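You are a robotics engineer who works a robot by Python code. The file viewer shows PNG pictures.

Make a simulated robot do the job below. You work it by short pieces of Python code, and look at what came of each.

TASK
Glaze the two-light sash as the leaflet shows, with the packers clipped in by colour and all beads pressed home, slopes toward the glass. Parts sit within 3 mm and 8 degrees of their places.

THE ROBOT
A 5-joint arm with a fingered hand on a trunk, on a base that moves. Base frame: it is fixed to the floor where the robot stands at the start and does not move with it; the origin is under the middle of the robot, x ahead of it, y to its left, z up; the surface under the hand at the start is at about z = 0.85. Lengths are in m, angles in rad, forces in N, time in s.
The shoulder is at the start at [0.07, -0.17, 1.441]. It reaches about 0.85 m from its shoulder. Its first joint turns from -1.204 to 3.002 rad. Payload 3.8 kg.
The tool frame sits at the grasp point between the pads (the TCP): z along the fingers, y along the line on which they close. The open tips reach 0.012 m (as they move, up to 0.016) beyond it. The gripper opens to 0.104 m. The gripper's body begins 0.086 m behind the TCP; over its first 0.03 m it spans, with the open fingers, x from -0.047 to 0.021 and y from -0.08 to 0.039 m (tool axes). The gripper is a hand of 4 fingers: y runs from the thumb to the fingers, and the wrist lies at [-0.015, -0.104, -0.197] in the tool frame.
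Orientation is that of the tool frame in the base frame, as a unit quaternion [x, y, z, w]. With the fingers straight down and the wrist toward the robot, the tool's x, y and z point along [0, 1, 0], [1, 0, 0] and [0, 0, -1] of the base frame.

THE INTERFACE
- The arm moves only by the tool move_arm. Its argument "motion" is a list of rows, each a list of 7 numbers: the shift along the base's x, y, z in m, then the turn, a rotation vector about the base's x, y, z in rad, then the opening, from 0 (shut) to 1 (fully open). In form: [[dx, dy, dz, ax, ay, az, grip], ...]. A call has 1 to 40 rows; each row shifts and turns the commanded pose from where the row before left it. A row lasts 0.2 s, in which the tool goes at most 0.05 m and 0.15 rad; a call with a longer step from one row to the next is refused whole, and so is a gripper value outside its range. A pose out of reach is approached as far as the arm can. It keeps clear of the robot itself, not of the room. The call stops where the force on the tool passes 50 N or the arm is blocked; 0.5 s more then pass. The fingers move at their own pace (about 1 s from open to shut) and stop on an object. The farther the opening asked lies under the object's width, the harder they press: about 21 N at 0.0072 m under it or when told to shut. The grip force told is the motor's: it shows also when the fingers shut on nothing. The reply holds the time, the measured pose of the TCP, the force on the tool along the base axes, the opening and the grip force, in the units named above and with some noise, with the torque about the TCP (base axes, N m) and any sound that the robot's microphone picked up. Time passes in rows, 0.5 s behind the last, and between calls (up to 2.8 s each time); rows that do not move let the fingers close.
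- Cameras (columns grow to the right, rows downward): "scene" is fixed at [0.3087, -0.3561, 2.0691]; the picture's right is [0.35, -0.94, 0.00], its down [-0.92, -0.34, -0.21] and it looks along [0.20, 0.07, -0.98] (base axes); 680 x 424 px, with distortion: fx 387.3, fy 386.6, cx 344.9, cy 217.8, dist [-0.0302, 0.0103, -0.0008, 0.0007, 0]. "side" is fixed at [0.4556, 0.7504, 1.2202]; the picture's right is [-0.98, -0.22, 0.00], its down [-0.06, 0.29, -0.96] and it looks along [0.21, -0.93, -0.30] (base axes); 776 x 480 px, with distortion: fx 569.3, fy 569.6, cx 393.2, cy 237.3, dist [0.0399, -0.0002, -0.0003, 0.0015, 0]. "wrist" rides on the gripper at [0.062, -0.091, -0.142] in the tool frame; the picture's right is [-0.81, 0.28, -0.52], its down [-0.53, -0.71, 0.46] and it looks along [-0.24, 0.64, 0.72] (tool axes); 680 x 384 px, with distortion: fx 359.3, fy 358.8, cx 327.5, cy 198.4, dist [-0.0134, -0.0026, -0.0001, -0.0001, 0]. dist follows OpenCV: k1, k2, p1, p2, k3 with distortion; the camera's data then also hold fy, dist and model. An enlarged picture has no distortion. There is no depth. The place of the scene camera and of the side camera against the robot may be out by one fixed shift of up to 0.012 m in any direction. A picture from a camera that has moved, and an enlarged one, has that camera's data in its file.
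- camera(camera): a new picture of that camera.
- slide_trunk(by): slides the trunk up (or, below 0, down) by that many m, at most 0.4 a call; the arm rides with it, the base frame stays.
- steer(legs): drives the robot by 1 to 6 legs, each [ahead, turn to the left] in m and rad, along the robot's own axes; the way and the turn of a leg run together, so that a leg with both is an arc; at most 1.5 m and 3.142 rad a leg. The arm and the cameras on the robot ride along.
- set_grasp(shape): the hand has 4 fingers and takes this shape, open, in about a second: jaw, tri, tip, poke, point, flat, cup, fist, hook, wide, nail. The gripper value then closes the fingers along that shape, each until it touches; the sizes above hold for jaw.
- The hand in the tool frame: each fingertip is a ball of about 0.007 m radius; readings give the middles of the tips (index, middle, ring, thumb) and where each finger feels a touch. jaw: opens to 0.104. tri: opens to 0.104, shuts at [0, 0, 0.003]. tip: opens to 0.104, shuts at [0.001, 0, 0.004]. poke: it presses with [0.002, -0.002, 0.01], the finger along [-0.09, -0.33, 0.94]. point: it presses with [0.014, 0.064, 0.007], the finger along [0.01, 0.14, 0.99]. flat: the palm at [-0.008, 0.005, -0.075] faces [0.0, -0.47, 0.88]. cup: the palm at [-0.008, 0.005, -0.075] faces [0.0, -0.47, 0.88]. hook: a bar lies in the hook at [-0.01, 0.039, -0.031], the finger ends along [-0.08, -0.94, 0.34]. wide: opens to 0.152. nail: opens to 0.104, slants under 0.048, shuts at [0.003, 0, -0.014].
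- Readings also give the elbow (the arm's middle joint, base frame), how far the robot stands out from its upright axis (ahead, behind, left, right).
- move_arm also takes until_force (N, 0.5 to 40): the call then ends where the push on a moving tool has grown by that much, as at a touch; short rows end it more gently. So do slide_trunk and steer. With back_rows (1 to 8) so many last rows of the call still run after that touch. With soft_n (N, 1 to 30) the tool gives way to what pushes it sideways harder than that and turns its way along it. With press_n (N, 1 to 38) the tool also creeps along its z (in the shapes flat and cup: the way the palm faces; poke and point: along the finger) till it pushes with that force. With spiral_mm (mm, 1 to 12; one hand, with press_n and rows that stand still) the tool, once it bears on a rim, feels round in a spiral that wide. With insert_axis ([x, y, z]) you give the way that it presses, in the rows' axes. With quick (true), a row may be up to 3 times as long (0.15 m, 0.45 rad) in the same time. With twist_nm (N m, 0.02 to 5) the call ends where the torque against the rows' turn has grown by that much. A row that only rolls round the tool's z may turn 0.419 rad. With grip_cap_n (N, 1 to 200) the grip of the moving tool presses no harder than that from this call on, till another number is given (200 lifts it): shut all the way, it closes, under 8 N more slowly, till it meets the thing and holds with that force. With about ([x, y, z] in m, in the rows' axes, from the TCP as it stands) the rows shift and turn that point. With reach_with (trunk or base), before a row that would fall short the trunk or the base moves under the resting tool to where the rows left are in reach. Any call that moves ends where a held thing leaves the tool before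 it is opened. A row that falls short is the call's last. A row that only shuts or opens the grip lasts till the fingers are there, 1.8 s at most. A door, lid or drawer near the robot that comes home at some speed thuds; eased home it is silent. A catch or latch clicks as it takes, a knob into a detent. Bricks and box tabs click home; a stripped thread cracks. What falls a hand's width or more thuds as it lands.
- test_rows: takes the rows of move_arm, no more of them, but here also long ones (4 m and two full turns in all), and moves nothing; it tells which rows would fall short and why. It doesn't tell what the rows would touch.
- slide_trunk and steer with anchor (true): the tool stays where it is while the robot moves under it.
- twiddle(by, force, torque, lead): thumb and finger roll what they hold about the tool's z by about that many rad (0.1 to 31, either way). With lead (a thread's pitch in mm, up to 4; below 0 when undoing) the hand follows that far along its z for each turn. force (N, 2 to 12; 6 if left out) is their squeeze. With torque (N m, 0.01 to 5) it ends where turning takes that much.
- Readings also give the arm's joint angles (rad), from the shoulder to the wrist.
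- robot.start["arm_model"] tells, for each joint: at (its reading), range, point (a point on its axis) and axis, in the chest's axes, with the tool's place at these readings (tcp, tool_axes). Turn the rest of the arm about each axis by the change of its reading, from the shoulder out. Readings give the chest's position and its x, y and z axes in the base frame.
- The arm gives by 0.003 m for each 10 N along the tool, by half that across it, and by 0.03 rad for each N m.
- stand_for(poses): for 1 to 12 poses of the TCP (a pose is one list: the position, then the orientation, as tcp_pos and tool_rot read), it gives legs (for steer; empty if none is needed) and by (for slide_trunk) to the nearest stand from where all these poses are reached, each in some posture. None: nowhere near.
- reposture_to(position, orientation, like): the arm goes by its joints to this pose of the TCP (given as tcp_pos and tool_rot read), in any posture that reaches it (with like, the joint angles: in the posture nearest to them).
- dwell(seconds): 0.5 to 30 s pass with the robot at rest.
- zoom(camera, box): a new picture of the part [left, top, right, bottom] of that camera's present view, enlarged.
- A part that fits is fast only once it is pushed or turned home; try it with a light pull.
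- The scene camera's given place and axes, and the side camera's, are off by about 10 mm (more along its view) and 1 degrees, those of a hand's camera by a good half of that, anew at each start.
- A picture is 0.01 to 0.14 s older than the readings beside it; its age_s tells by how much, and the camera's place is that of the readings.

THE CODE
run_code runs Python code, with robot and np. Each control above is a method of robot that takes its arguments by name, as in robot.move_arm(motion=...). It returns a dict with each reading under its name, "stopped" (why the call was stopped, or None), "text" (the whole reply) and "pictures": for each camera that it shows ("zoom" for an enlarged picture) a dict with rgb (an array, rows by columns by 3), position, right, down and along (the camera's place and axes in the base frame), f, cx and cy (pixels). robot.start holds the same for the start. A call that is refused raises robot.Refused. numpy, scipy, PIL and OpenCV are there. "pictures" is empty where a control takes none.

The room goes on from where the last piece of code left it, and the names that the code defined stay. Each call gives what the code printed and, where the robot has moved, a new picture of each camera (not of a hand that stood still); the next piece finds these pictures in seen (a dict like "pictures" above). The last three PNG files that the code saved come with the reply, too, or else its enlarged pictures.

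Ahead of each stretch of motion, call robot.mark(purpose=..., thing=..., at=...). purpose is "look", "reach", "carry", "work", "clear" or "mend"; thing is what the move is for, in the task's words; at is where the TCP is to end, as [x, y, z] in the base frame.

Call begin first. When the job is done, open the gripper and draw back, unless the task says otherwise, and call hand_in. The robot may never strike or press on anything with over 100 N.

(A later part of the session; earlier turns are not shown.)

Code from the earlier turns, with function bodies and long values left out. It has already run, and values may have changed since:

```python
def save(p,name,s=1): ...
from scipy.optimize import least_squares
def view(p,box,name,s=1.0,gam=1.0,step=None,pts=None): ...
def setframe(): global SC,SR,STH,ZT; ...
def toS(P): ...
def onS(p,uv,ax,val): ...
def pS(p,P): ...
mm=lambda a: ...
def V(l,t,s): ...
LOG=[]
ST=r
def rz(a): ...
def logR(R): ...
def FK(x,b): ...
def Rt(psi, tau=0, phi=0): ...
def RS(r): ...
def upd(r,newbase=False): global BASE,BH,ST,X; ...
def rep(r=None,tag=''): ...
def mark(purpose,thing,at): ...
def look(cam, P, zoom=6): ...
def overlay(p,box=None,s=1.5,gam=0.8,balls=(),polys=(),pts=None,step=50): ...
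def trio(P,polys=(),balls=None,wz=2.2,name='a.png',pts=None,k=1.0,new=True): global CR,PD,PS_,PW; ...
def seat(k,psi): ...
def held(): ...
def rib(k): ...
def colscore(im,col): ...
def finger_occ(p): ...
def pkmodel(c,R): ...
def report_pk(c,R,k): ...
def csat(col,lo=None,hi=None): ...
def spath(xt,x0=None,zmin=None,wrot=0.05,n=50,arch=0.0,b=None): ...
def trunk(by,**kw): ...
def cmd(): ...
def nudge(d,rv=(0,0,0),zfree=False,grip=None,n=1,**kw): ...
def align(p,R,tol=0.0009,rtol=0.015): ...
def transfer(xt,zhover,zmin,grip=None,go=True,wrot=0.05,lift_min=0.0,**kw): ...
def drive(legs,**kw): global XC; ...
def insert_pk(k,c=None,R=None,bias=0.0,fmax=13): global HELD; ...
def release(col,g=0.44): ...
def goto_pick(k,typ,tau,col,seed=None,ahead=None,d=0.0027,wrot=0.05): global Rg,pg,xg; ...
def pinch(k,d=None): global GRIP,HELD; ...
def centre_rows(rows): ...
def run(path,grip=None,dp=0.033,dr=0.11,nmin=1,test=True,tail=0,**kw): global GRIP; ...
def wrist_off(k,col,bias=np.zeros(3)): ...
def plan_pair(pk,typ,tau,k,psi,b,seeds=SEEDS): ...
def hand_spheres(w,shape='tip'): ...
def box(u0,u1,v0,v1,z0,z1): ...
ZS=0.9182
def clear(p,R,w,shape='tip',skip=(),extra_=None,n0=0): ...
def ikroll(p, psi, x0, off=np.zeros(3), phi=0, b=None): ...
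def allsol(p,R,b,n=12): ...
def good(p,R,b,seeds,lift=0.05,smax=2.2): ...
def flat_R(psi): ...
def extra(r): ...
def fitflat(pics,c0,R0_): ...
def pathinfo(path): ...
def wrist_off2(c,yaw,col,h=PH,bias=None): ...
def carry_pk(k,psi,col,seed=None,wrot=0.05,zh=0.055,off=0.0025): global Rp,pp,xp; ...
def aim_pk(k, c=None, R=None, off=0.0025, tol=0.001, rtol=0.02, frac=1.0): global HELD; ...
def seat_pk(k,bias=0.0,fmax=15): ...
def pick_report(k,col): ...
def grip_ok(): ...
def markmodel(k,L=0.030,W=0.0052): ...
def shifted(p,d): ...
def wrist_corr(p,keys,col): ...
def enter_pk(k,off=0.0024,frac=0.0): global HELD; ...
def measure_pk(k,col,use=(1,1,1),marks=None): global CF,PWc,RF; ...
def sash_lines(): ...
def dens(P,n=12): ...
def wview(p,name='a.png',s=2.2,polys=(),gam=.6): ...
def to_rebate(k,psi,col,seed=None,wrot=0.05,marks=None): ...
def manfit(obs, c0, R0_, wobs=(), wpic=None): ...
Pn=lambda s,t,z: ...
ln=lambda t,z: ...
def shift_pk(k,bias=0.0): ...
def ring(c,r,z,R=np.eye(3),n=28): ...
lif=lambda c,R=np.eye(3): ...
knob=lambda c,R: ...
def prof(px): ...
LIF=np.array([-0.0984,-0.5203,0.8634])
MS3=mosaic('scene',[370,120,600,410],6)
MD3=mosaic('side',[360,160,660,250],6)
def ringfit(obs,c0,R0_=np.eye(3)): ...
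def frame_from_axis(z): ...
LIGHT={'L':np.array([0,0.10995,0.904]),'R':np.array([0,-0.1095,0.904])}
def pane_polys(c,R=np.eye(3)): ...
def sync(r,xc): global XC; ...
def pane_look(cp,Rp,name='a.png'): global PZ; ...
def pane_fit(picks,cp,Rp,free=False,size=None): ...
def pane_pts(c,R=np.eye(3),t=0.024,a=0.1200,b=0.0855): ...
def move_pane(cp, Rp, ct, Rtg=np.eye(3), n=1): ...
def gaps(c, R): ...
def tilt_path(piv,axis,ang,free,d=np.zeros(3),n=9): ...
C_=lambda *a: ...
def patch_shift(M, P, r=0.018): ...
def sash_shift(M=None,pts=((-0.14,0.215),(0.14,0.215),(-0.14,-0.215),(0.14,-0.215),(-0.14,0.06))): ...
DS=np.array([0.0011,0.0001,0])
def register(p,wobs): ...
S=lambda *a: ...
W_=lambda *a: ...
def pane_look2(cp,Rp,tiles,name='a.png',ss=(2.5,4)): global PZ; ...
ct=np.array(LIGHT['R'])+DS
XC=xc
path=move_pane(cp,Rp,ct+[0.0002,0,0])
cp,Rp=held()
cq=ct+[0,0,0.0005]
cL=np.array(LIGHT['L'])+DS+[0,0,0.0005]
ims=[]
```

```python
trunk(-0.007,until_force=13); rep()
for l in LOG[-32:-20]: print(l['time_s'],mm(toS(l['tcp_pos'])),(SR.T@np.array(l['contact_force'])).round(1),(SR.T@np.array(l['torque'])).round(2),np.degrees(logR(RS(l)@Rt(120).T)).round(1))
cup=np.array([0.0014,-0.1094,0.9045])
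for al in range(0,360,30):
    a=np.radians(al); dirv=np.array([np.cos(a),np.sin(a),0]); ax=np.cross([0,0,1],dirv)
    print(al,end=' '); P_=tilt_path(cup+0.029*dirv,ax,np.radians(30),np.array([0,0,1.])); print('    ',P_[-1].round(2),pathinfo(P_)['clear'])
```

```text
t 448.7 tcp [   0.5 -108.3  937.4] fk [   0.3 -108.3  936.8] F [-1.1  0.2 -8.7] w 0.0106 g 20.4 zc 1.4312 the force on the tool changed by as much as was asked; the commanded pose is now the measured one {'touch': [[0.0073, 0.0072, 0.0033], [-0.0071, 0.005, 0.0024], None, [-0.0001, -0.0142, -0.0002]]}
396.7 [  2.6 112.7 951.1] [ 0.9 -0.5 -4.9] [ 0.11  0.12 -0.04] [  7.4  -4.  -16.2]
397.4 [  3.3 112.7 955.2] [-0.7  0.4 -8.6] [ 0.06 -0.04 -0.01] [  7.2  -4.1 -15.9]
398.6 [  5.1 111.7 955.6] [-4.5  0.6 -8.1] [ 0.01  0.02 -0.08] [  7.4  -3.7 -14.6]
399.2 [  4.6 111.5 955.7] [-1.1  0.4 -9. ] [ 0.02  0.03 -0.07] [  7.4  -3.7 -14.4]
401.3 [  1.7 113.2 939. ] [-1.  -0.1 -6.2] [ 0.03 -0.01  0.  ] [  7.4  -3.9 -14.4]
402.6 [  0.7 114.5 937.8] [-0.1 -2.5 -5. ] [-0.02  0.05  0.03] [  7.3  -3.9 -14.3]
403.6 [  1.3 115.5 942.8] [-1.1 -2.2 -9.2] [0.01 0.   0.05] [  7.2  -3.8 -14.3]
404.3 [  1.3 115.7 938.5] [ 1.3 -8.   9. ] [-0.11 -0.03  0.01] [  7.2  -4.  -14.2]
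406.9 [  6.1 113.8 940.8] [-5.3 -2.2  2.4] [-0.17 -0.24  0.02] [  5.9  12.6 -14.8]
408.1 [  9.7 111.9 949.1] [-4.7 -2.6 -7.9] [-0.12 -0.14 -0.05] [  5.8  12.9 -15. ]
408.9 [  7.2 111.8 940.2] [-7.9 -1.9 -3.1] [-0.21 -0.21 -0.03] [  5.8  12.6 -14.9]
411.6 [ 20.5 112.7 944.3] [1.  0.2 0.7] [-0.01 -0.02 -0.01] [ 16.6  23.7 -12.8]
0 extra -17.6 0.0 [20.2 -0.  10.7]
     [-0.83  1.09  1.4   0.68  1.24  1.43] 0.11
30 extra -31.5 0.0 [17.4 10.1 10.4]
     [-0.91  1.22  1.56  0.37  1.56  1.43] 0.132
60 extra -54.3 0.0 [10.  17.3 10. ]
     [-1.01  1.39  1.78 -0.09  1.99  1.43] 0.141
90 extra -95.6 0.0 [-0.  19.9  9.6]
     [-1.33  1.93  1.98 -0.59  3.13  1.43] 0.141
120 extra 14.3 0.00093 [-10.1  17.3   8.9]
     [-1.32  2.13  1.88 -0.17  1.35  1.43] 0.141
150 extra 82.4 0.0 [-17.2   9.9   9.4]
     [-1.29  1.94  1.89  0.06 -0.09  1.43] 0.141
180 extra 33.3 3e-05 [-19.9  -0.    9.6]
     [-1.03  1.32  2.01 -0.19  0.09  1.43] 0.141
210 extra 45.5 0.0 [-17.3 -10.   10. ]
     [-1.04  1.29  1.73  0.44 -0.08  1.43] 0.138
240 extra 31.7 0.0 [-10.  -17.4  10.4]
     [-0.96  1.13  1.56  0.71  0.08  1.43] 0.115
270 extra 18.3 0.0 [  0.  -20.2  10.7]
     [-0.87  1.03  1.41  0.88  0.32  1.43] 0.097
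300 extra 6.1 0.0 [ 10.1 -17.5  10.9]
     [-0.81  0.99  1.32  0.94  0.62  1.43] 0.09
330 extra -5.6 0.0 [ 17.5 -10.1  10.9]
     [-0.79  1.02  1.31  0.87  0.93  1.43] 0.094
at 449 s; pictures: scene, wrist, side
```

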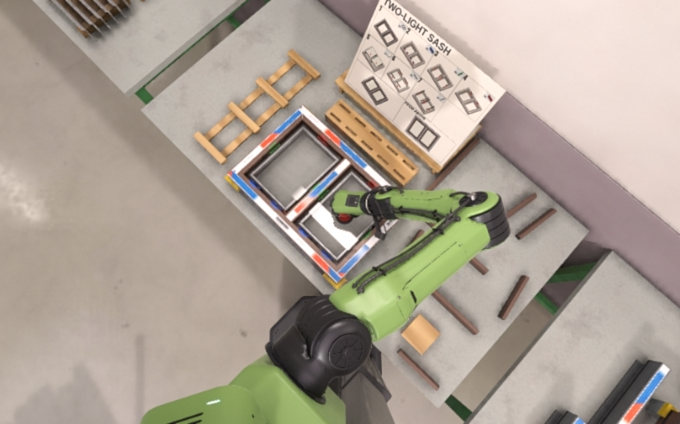

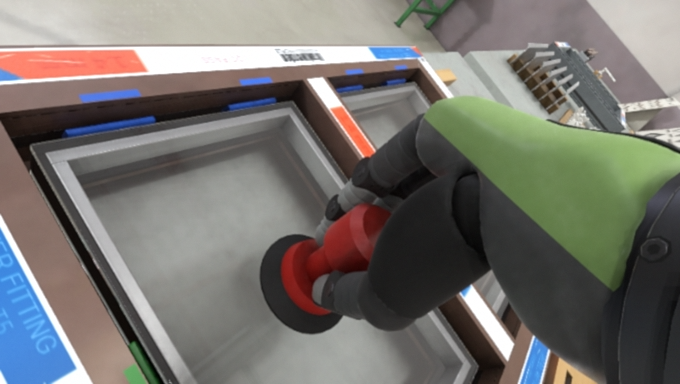

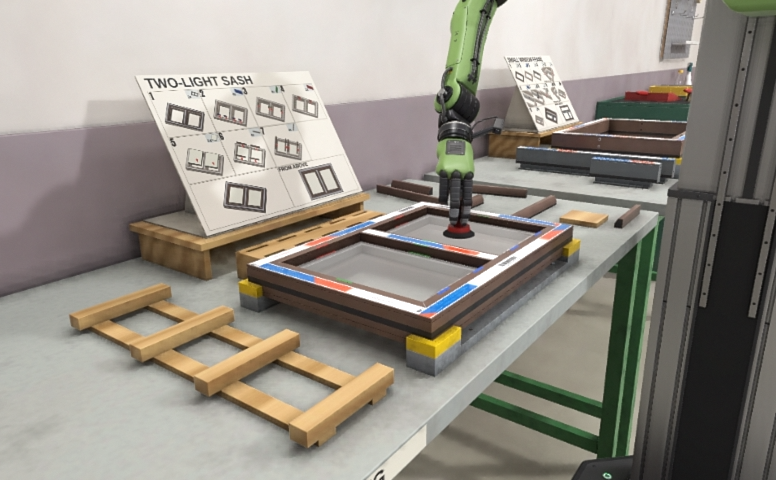

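```python
trunk(-0.0045); rep()
def seatpic():
    ims=[]
    P=pane_pts(cq)
    for Q in (P[1],(P[0]*.7+P[1]*.3),(P[2]*.7+P[1]*.3)):
        p=look('side',Q); u,v=pS(p,Q)[0]; ims.append(overlay(p,[int(u)-83,int(v)-83,int(u)+83,int(v)+83],s=3,gam=.6,step=20,polys=[dens(P[:4],1)]+[dens(np.array([[-.1293,-.015,ZS],[.1293,-.015,ZS],[.1293,-.2044,ZS],[-.1293,-.2044,ZS]])+DS,1)]))
    save(np.hstack(ims),'a.png')
seatpic()
```

```text
t 449.4 tcp [  -0.7 -107.   935.6] fk [  -0.7 -104.9  935.8] F [ 3.1 -1.7  7.5] w 0.0108 g 21.0 zc 1.4276  {'touch': [[0.0066, 0.0063, 0.0045], [-0.0066, 0.0046, 0.0027], None, [-0.0006, -0.0143, 0.0015]]}
at 449 s; pictures: scene, wrist, side, a.png
```

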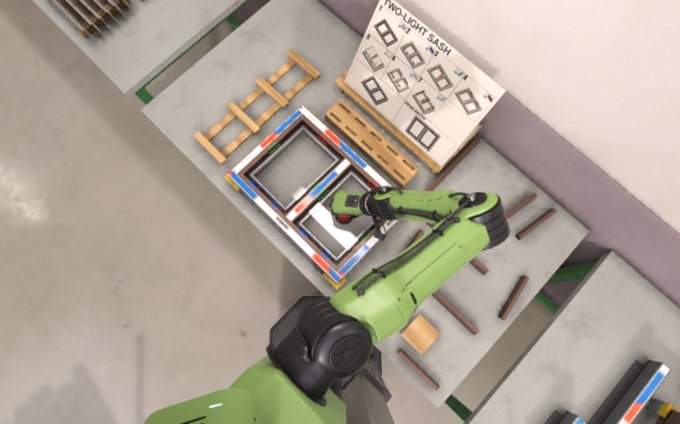

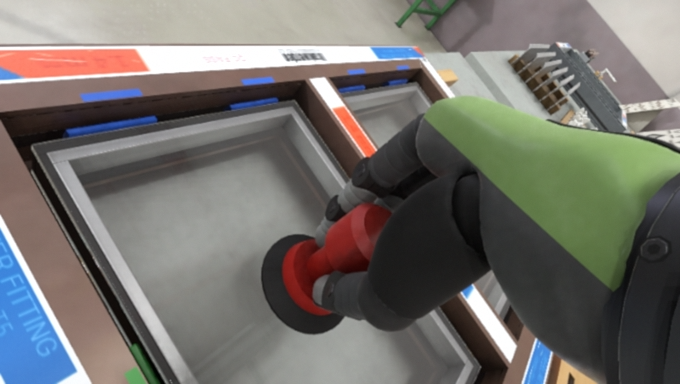

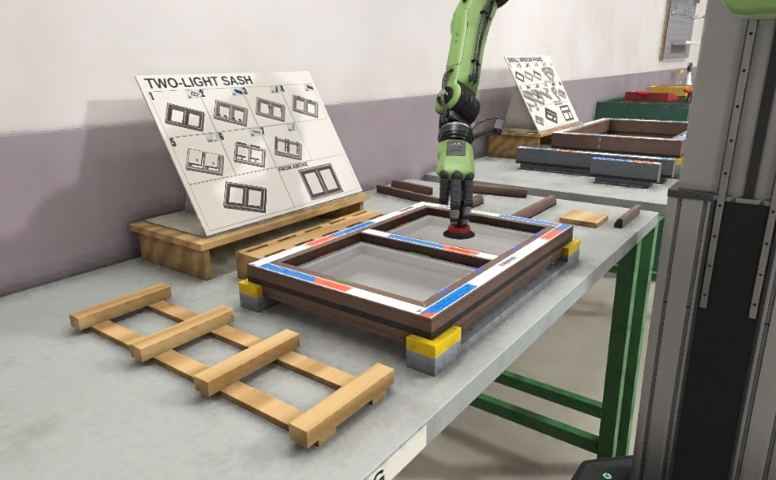

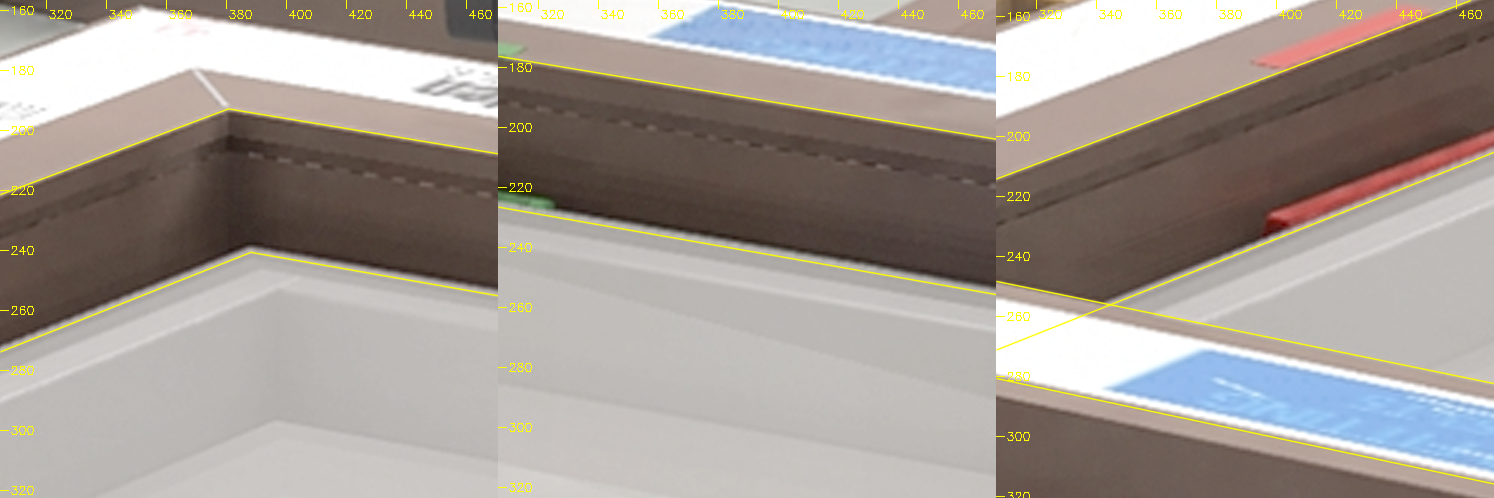

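```python
a=np.radians(315); dirv=np.array([np.cos(a),np.sin(a),0]); ax=np.cross([0,0,1],dirv)
P_=tilt_path(cup+0.029*dirv,ax,np.radians(29),np.array([0,0,1.]),d=np.array([0,0,-0.001]))
mark('work','suction lifter',FK(P_[-1],BASE)[0])
run(P_,dr=0.09,until_force=22); rep(); print((SR.T@np.array(ST['torque'])).round(2),np.degrees(logR(RS(ST)@Rt(120).T)).round(1))
trio(cup+[0,0,0.015],polys=lif(cup),k=1.0)
```

```text
extra 0.3 0.0 [ 11.9 -11.9  10.4]
   band -4.0..2.5 mm
 t 451.3 tcp [  10.9 -120.2  946.1] fk [  11.6 -117.8  946.2] F [ 1.1 -1.4  8.8] w 0.0123 g 21.3 zc 1.428  {'touch': [[0.0084, 0.0104, -0.0014], [-0.0053, 0.0063, 0.0032], None, [0.0007, -0.0136, 0.004]]}
[-0.18 -0.08  0.  ] [25.1 20.8  0.1]
at 451 s; pictures: scene, wrist, side, a.png
```

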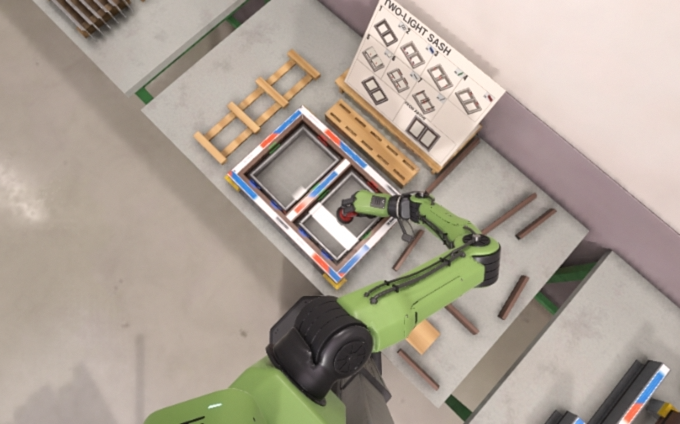

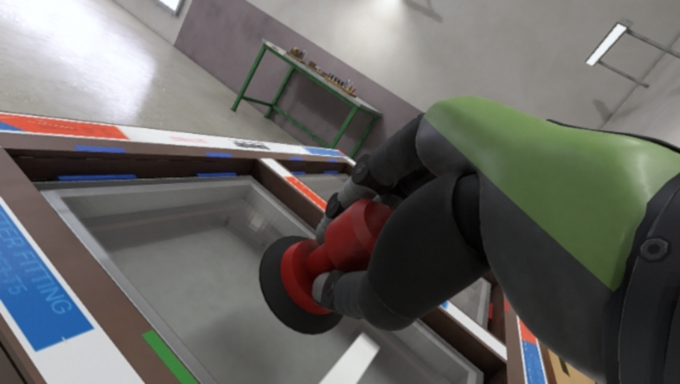

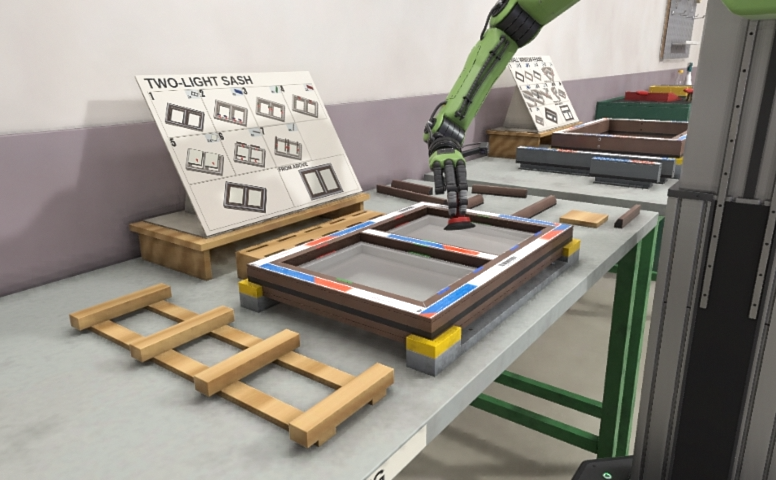

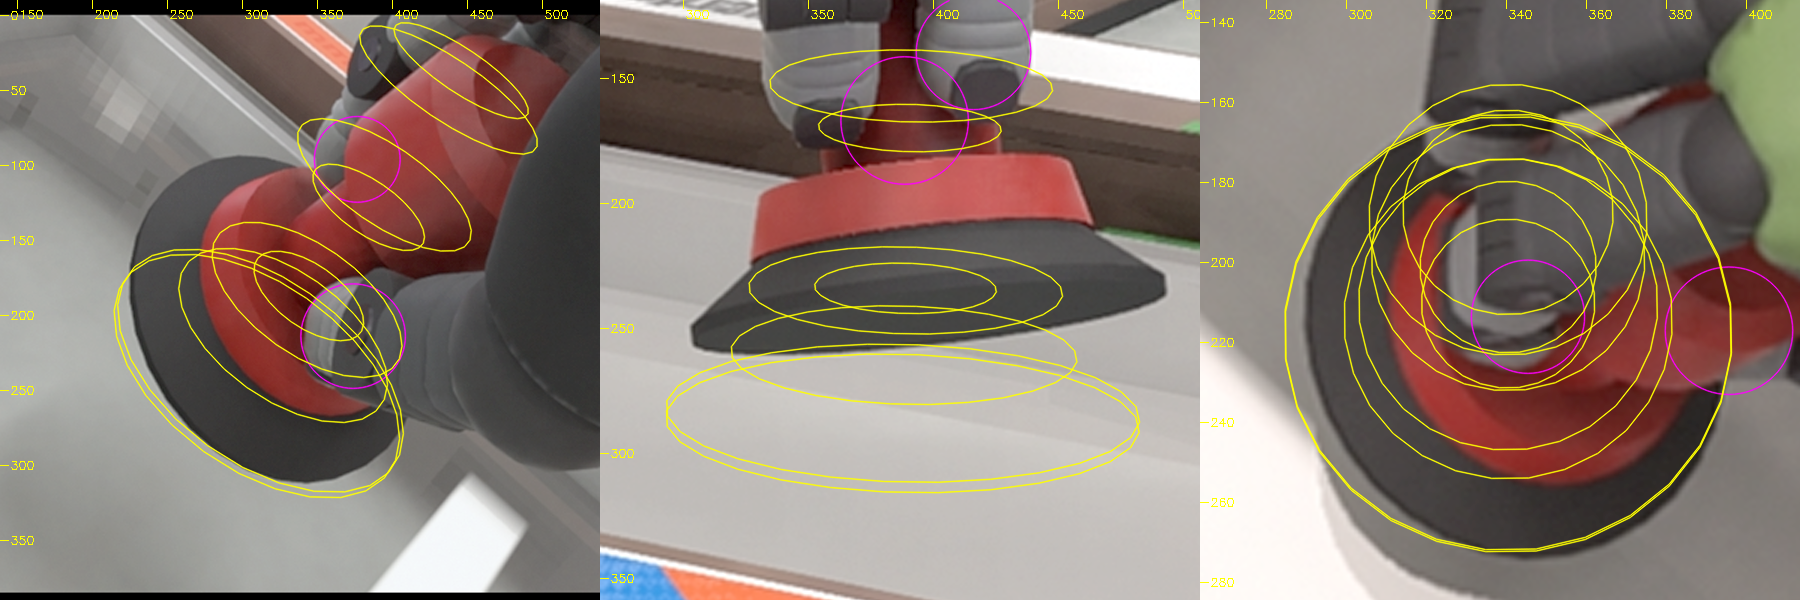

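```python
LOAD=np.zeros(3)
LIF=np.array(LIF); mark('carry','suction lifter',LIF+[0,0,0.031])
trunk(1.483-XC[5]); rep()
sash_shift(); seatpic()
```

```text
t 452.5 tcp [  11.6 -118.8  999. ] fk [  11.3 -118.2  999.4] F [-0.3 -0.6 -0.8] w 0.0115 g 20.8 zc 1.4822  {'touch': [[0.0072, 0.0073, 0.0008], [-0.0059, 0.0049, 0.003], None, [0.0, -0.0148, 0.0016]]}
(-0.14, 0.215) [1.2 0.1] 0.996
(0.14, 0.215) [ 1.1 -0. ] 0.999
(-0.14, -0.215) [1.1 0.2] 0.994
(0.14, -0.215) fail
(-0.14, 0.06) [1.1 0.1] 0.999
at 453 s; pictures: scene, wrist, side, a.png
```

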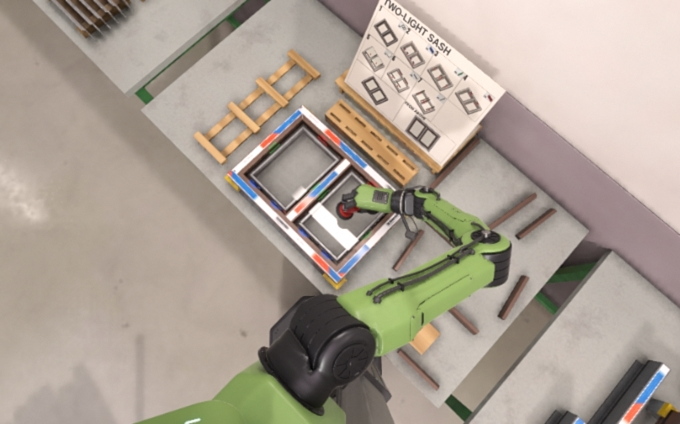

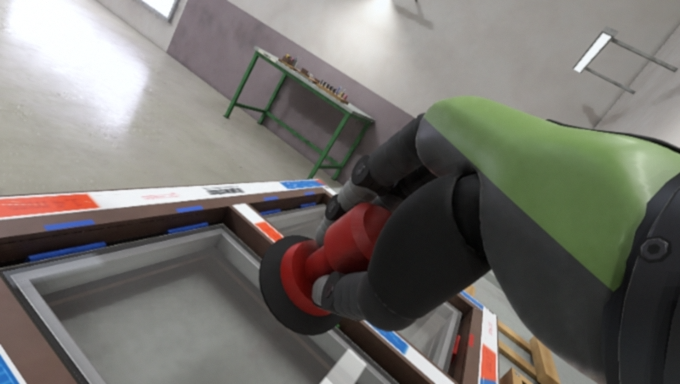

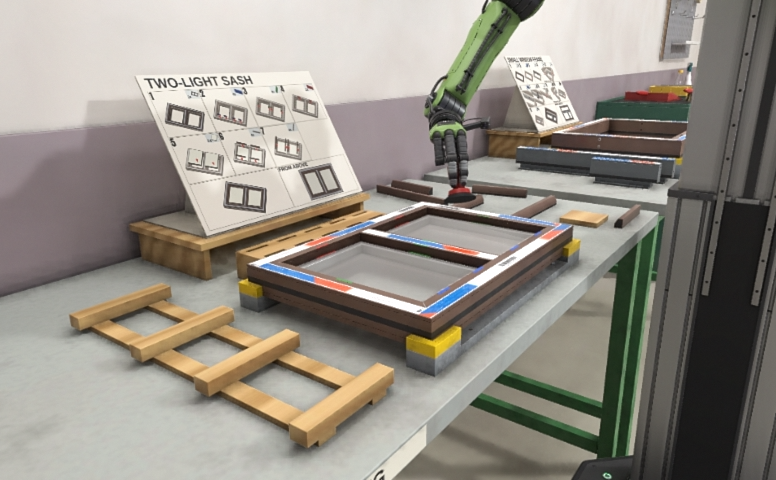

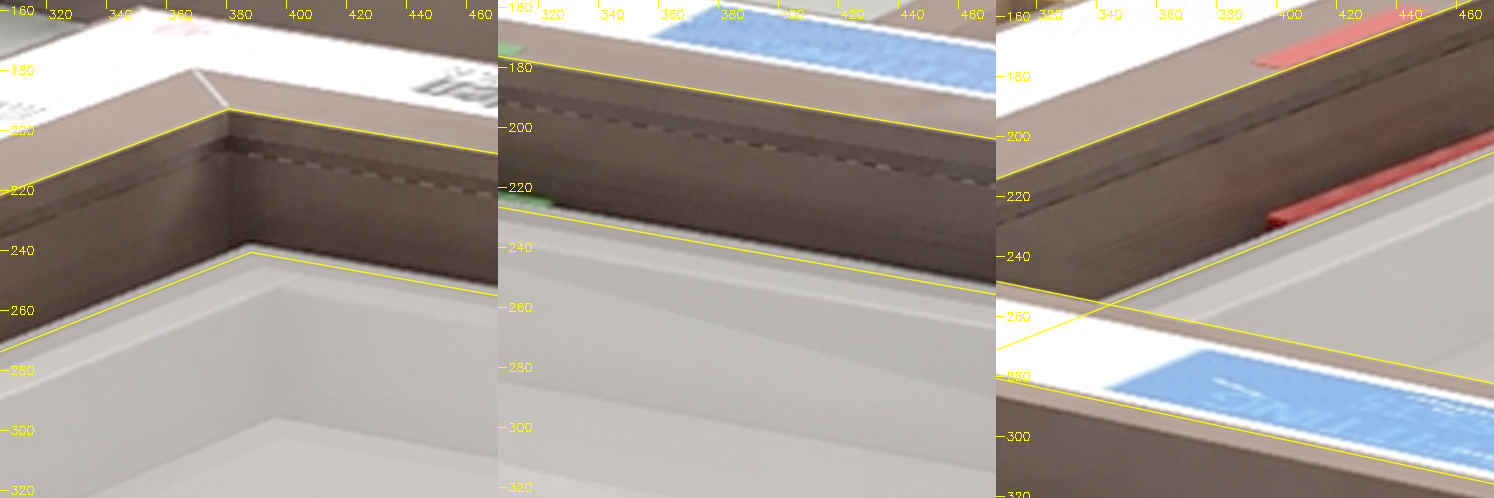

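```python
print(MS3['rgb'].shape,MD3['rgb'].shape)
view(MS3,[0,0,1380,900],'a.png',1.2,.7,100); view(MS3,[0,840,1380,1740],'b.png',1.2,.7,100); view(MD3,[0,0,1800,540],'c.png',1.0,.7,100)
```

```text
(1740, 1380, 3) (540, 1800, 3)
at 453 s; pictures: a.png, b.png, c.png
```

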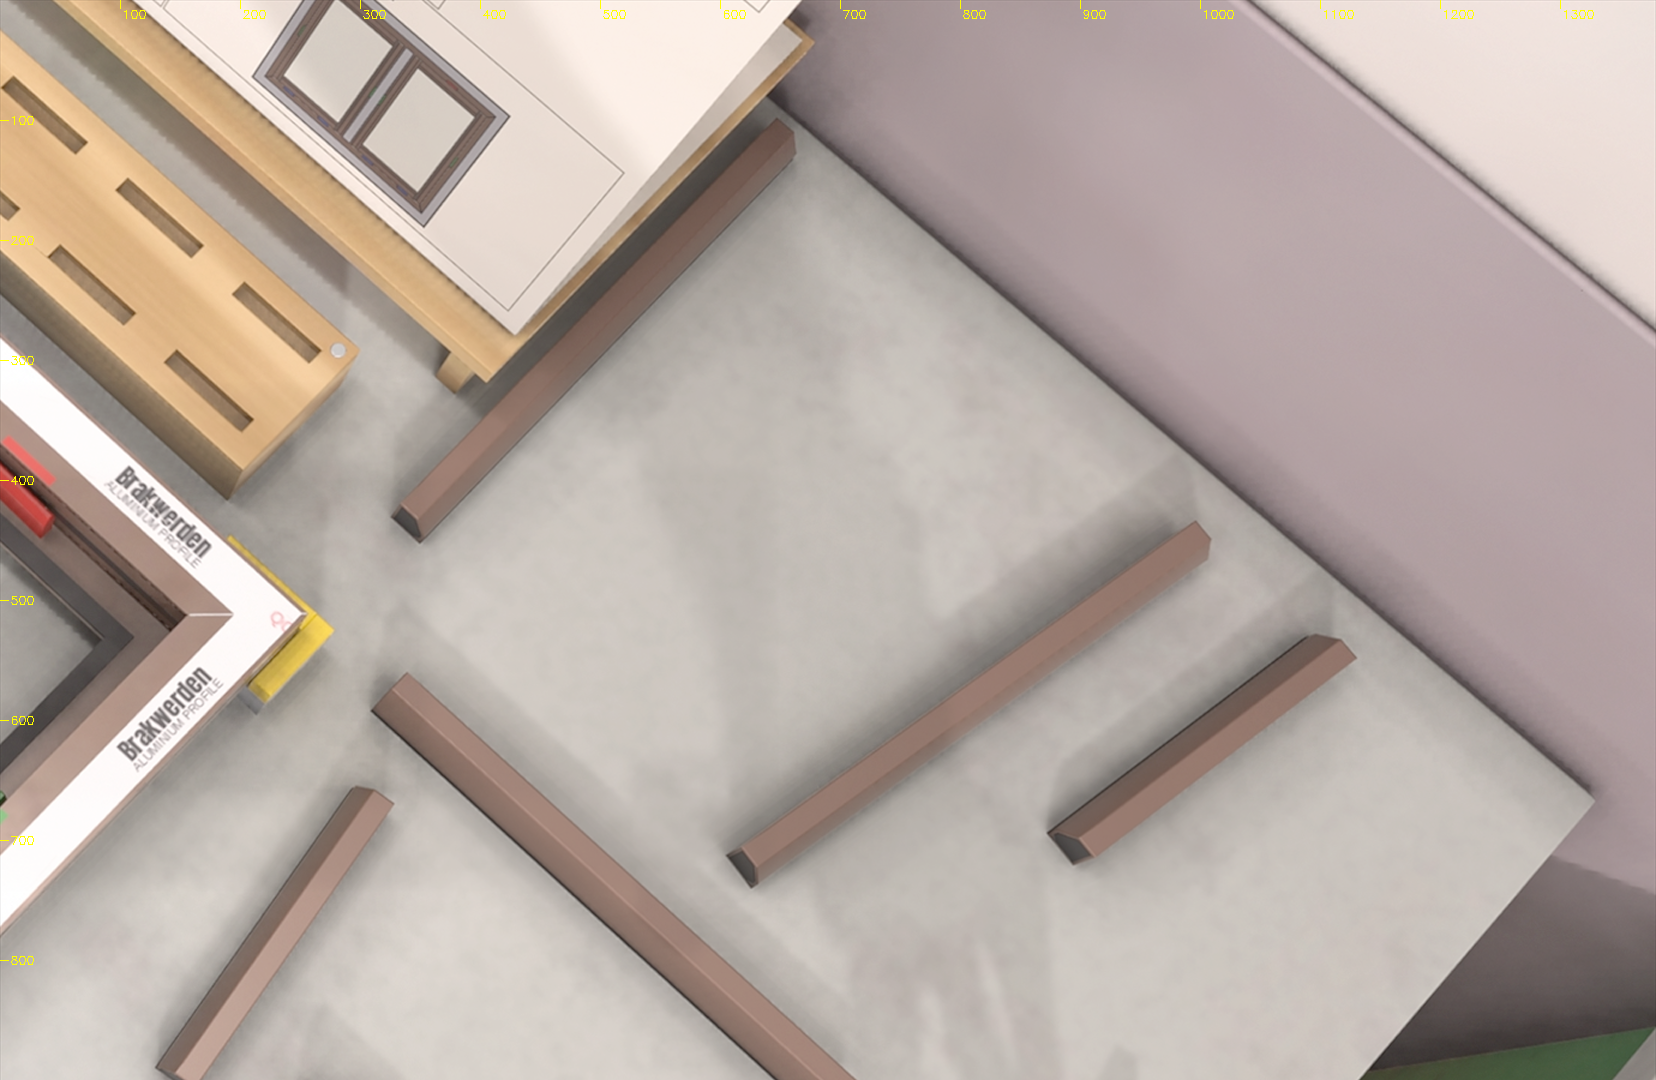

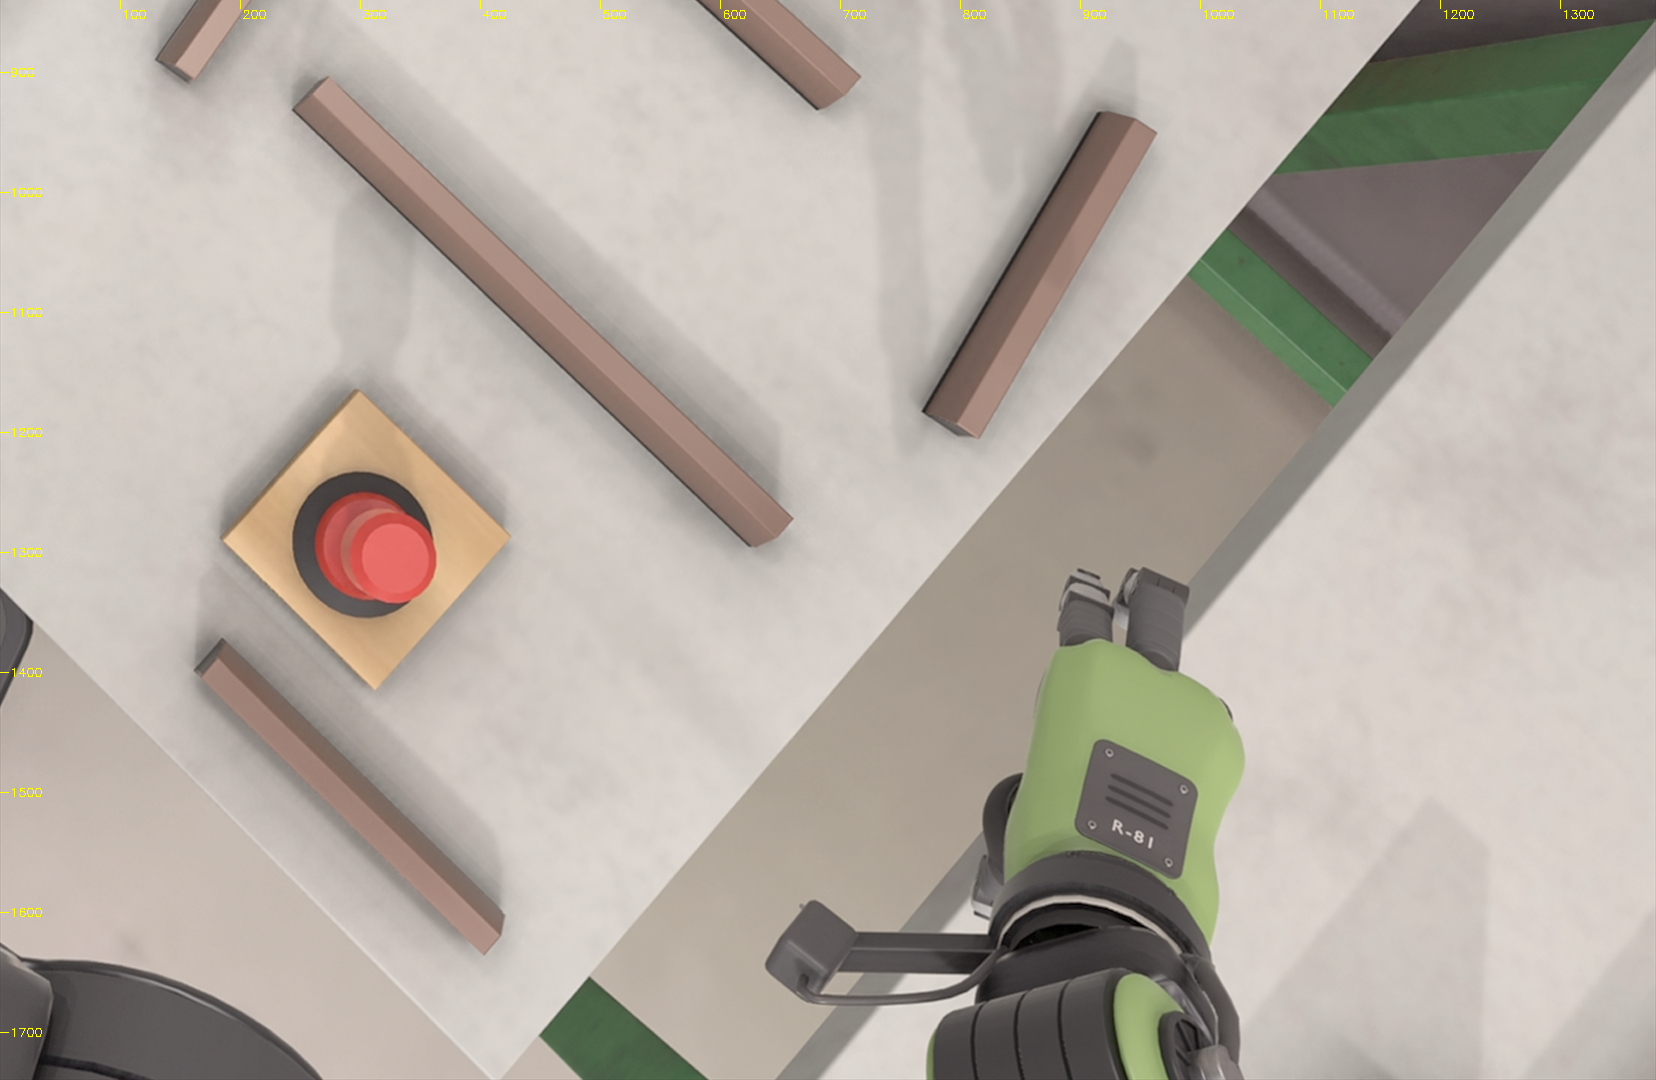

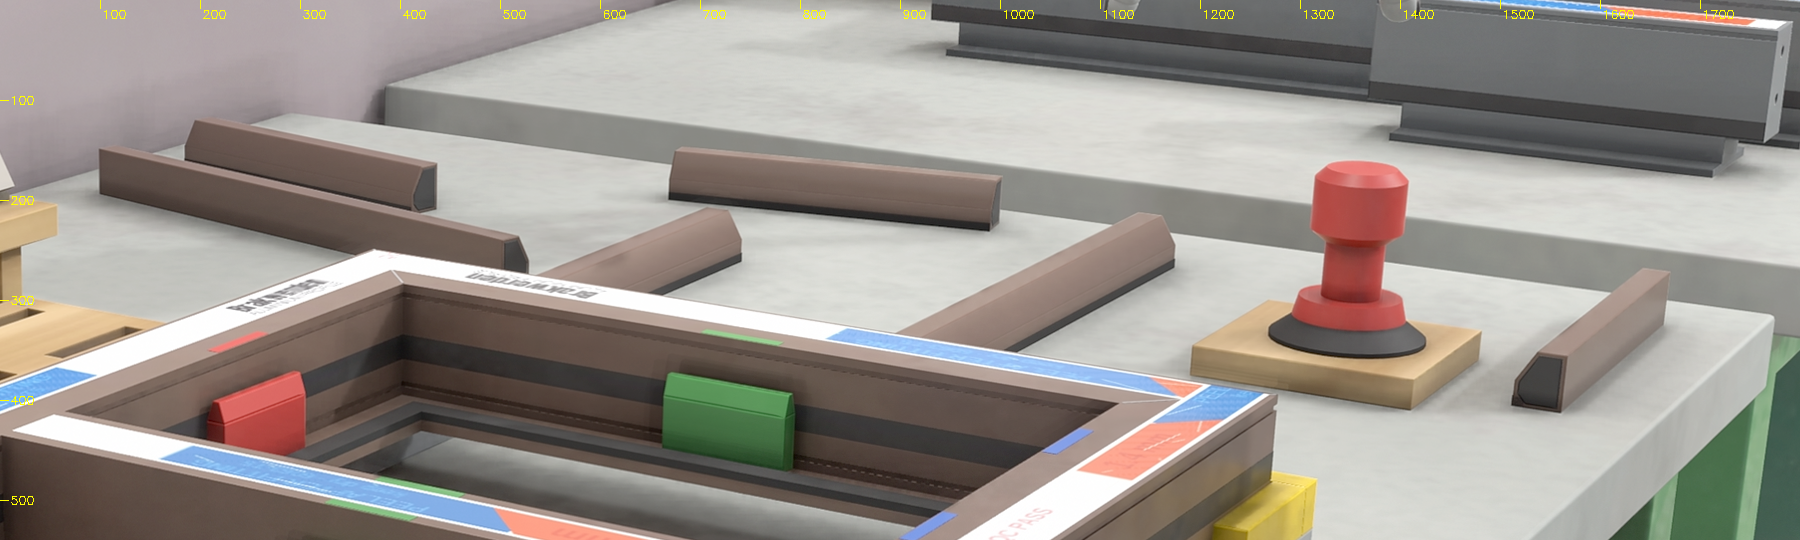

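```python
ims=[]
P=np.array([-0.175,-0.506,0.861]); acc=[]
for k in range(8):
    p=look('side',P); acc.append(p['rgb'].astype(float))
p=dict(p,rgb=np.mean(acc,0).astype(np.uint8)); PE=p
u,v=pS(p,P)[0]; print(u,v); bxE=[int(u)-45,int(v)-45,int(u)+45,int(v)+45]; print(bxE)
ims.append(view(p,bxE,None,9,.5,10))
ims.append(view(MD3,[385,140,475,230],None,9,.5,10))
save(np.hstack(ims),'a.png')
```

```text
389.36807324925644 243.10063458837834
[344, 198, 434, 288]
at 453 s; pictures: a.png
```

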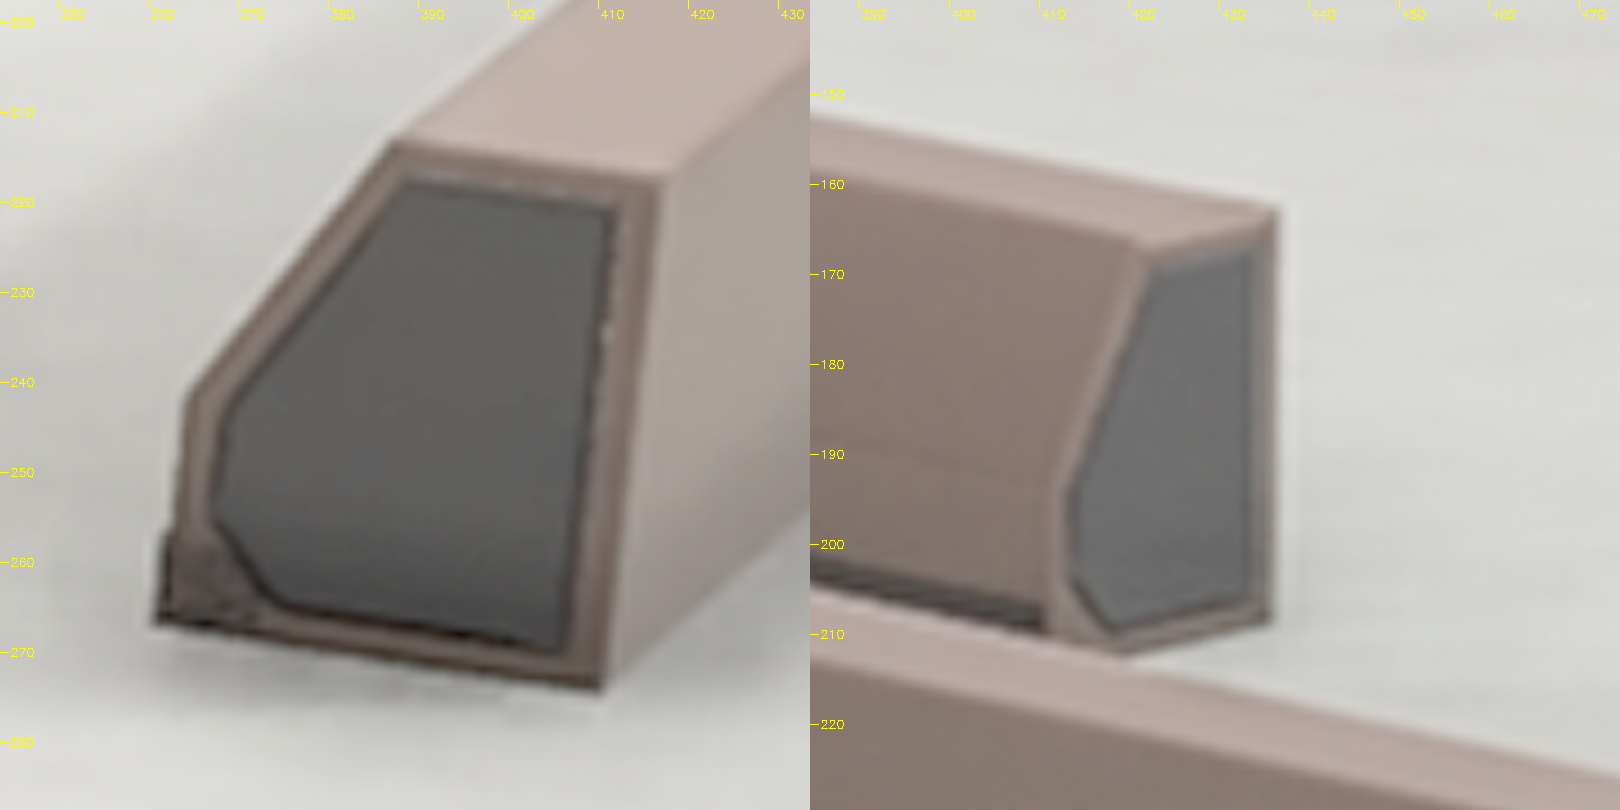

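```python
from scipy.spatial import ConvexHull
from scipy.ndimage import map_coordinates, gaussian_filter
vE=V(bxE[0],bxE[1],9)
q=onS(PE,np.array([vE(*a) for a in[(607,693),(666,178),(392,140),(188,398),(174,528),(150,625)]]),1,-0.506); print(mm(q),mm(q-q[0]))
PROF=np.array([[0,0],[0,.022],[.0106,.022],[.018,.010],[.018,0.]])
def bead_pts(c,R,L,prof=None):
    # c: middle of the lower back edge; R columns: along, toward slope, up
    pr=PROF if prof is None else prof
    return np.array([[s*L/2,y,z] for s in(-1,1) for y,z in pr])@R.T+c
def bR(sl): return rz(np.radians(sl-90))
def bead_polys(c,R,L):
    P=bead_pts(c,R,L); return [P[:5],P[5:]]+[P[[i,i+5]] for i in range(5)]
def edge_obs(p,A,B,rad,n=None,sig=1.0,sign=0,inset=0.08):
    # strongest edge across the projected segment A-B: returns t, image point, strength
    if 'blur' not in p: p['blur']=np.stack([gaussian_filter(p['rgb'][...,k].astype(float)**0.7,sig) for k in range(3)])
    a,b=pS(p,np.array([A,B])); l=np.linalg.norm(b-a)
    if l<4: return []
    n=n or int(np.clip(l/8,3,30)); d=(b-a)/l; nr=np.array([-d[1],d[0]]); out=[]; s=np.arange(-rad,rad+.01,.25); H,W=p['rgb'].shape[:2]
    for t in np.linspace(inset,1-inset,n):
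        m=pS(p,A+(B-A)*t)[0]
        if not(rad<m[0]<W-rad and rad<m[1]<H-rad): continue
        pr=0
        for o in(-1.5,0,1.5):
            Q=m+o*d+s[:,None]*nr; pr=pr+np.array([map_coordinates(p['blur'][k],Q[:,::-1].T,order=1) for k in range(3)])/3
        g=np.linalg.norm(np.gradient(pr,axis=1),axis=0)*4; g=gaussian_filter(g,2); i=g.argmax()
        if 0<i<len(s)-1:
            den=g[i-1]-2*g[i]+g[i+1]; e=s[i]+.25*(.5*(g[i-1]-g[i+1])/den if den<0 else 0); out.append((t,m+e*nr,g[i]))
    return out
def silfit_bead(pics,c,sl,L,fixL=False,rads=(7,4,2.5),prof=None,dz=False):
    x=np.array([c[0],c[1],np.radians(sl),L,c[2]])
    mod=lambda x:bead_pts(np.r_[x[:2],x[4]],bR(np.degrees(x[2])),x[3],prof)
    for rad in rads:
        P=mod(x); obs=[]
        for p in pics:
            h=ConvexHull(pS(p,P)).vertices
            for i,j in zip(h,np.roll(h,-1)):
                for t,m,g in edge_obs(p,P[i],P[j],rad,inset=.2 if abs(i-j)!=5 else .03): obs.append((p,i,j,t,m,g))
        def f(x):
            P=mod(x); U={id(p):pS(p,P) for p in pics}; r=[]
            for p,i,j,t,m,g in obs:
                a,b=U[id(p)][[i,j]]; d=(b-a)/np.linalg.norm(b-a); r.append(d[0]*(m-a)[1]-d[1]*(m-a)[0])
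            return np.r_[r,(x[3]-L)*(1e6 if fixL else 0),(x[4]-c[2])*(0 if dz else 1e6)]
        s=least_squares(f,x,loss='soft_l1',f_scale=.5,x_scale=[.001,.001,.01,.001,.001]); x=s.x
    return np.r_[x[:2],x[4]],np.degrees(x[2]),x[3],np.median(np.abs(s.fun))
# start values from the top back corners in the scene mosaic
va,vb=V(0,0,1.2),V(0,840,1.2)
tb={'L1':(va(402,502),va(778,119)),'L2':(va(743,851),va(1196,521)),'S2':(va(1092,856),va(1356,657)),'L3':(va(407,673),vb(860,76)),'S1':(vb(192,80),va(394,803)),'L4':(vb(327,77),vb(792,518)),'S3':(vb(978,437),vb(1157,132)),'S4':(vb(201,678),vb(485,955))}
sl0={'L1':-90,'L2':-90,'S2':90,'L3':180,'S1':90,'L4':180,'S3':90,'S4':0}
BEAD={}; ZT=0.850
for k,(a,b) in tb.items():
    A,B=onS(MS3,np.array([a,b]),2,ZT+.022); h=np.degrees(np.arctan2(*(B-A)[1::-1]))+90; h=h if np.cos(np.radians(h-sl0[k]))>0 else h-180
    c,sl,L,e=silfit_bead([MS3],np.r_[(A+B)[:2]/2,ZT],h,np.linalg.norm(B-A)); BEAD[k]=(c,sl,L); print(k,mm(A),mm(B),'->',mm(c),round(sl,2),round(L*1000,1),round(e,2))
save(overlay(MS3,[100,60,1200,1700],s=1,polys=[dens(Q,1) if len(Q)>2 else Q for k in BEAD for Q in bead_polys(BEAD[k][0],bR(BEAD[k][1]),BEAD[k][2])],step=100),'a.png')
save(overlay(MD3,[0,80,1800,440],s=1,polys=[Q for k in BEAD for Q in bead_polys(BEAD[k][0],bR(BEAD[k][1]),BEAD[k][2])],step=100),'b.png')
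```

```text
[[-183.8 -506.   850.5]
 [-183.8 -506.   872.2]
 [-173.  -506.   872.1]
 [-166.2 -506.   860.1]
 [-166.2 -506.   854.5]
 [-165.7 -506.   850.3]] [[ 0.   0.   0. ]
 [ 0.   0.  21.7]
 [10.8  0.  21.6]
 [17.6  0.   9.6]
 [17.6  0.   4.1]
 [18.1  0.  -0.1]]
L1 [ 245.6 -233.   872. ] [ 501.6 -234.8  872. ] -> [ 373.3 -233.2  850. ] -90.24 256.9 0.19
L2 [ 231.3 -442.4  872. ] [ 484.3 -490.3  872. ] -> [ 358.1 -467.   850. ] -100.96 257.0 0.19
S2 [ 334.6 -551.4  872. ] [ 484.3 -578.8  872. ] -> [ 409.8 -566.   850. ] 79.85 151.2 0.1
L3 [ 189.1 -286.3  872. ] [ 189.4 -542.4  872. ] -> [ 189.8 -414.1  850. ] -179.95 257.3 0.07
S1 [  -9.1 -341.1  872. ] [ 142.  -320.7  872. ] -> [  66.9 -331.   850. ] 97.74 151.7 0.55
L4 [  31.7 -381.1  872. ] [  31.2 -637.7  872. ] -> [  32.2 -509.5  850. ] -180.21 257.2 0.22
S3 [ 109.3 -671.9  872. ] [ 258.7 -647.1  872. ] -> [ 183.9 -660.   850. ] 99.62 151.6 0.1
S4 [-183.5 -506.6  872. ] [-181.8 -657.9  872. ] -> [-183.  -581.7  850. ] 0.48 151.6 0.09
at 453 s; pictures: a.png, b.png
```

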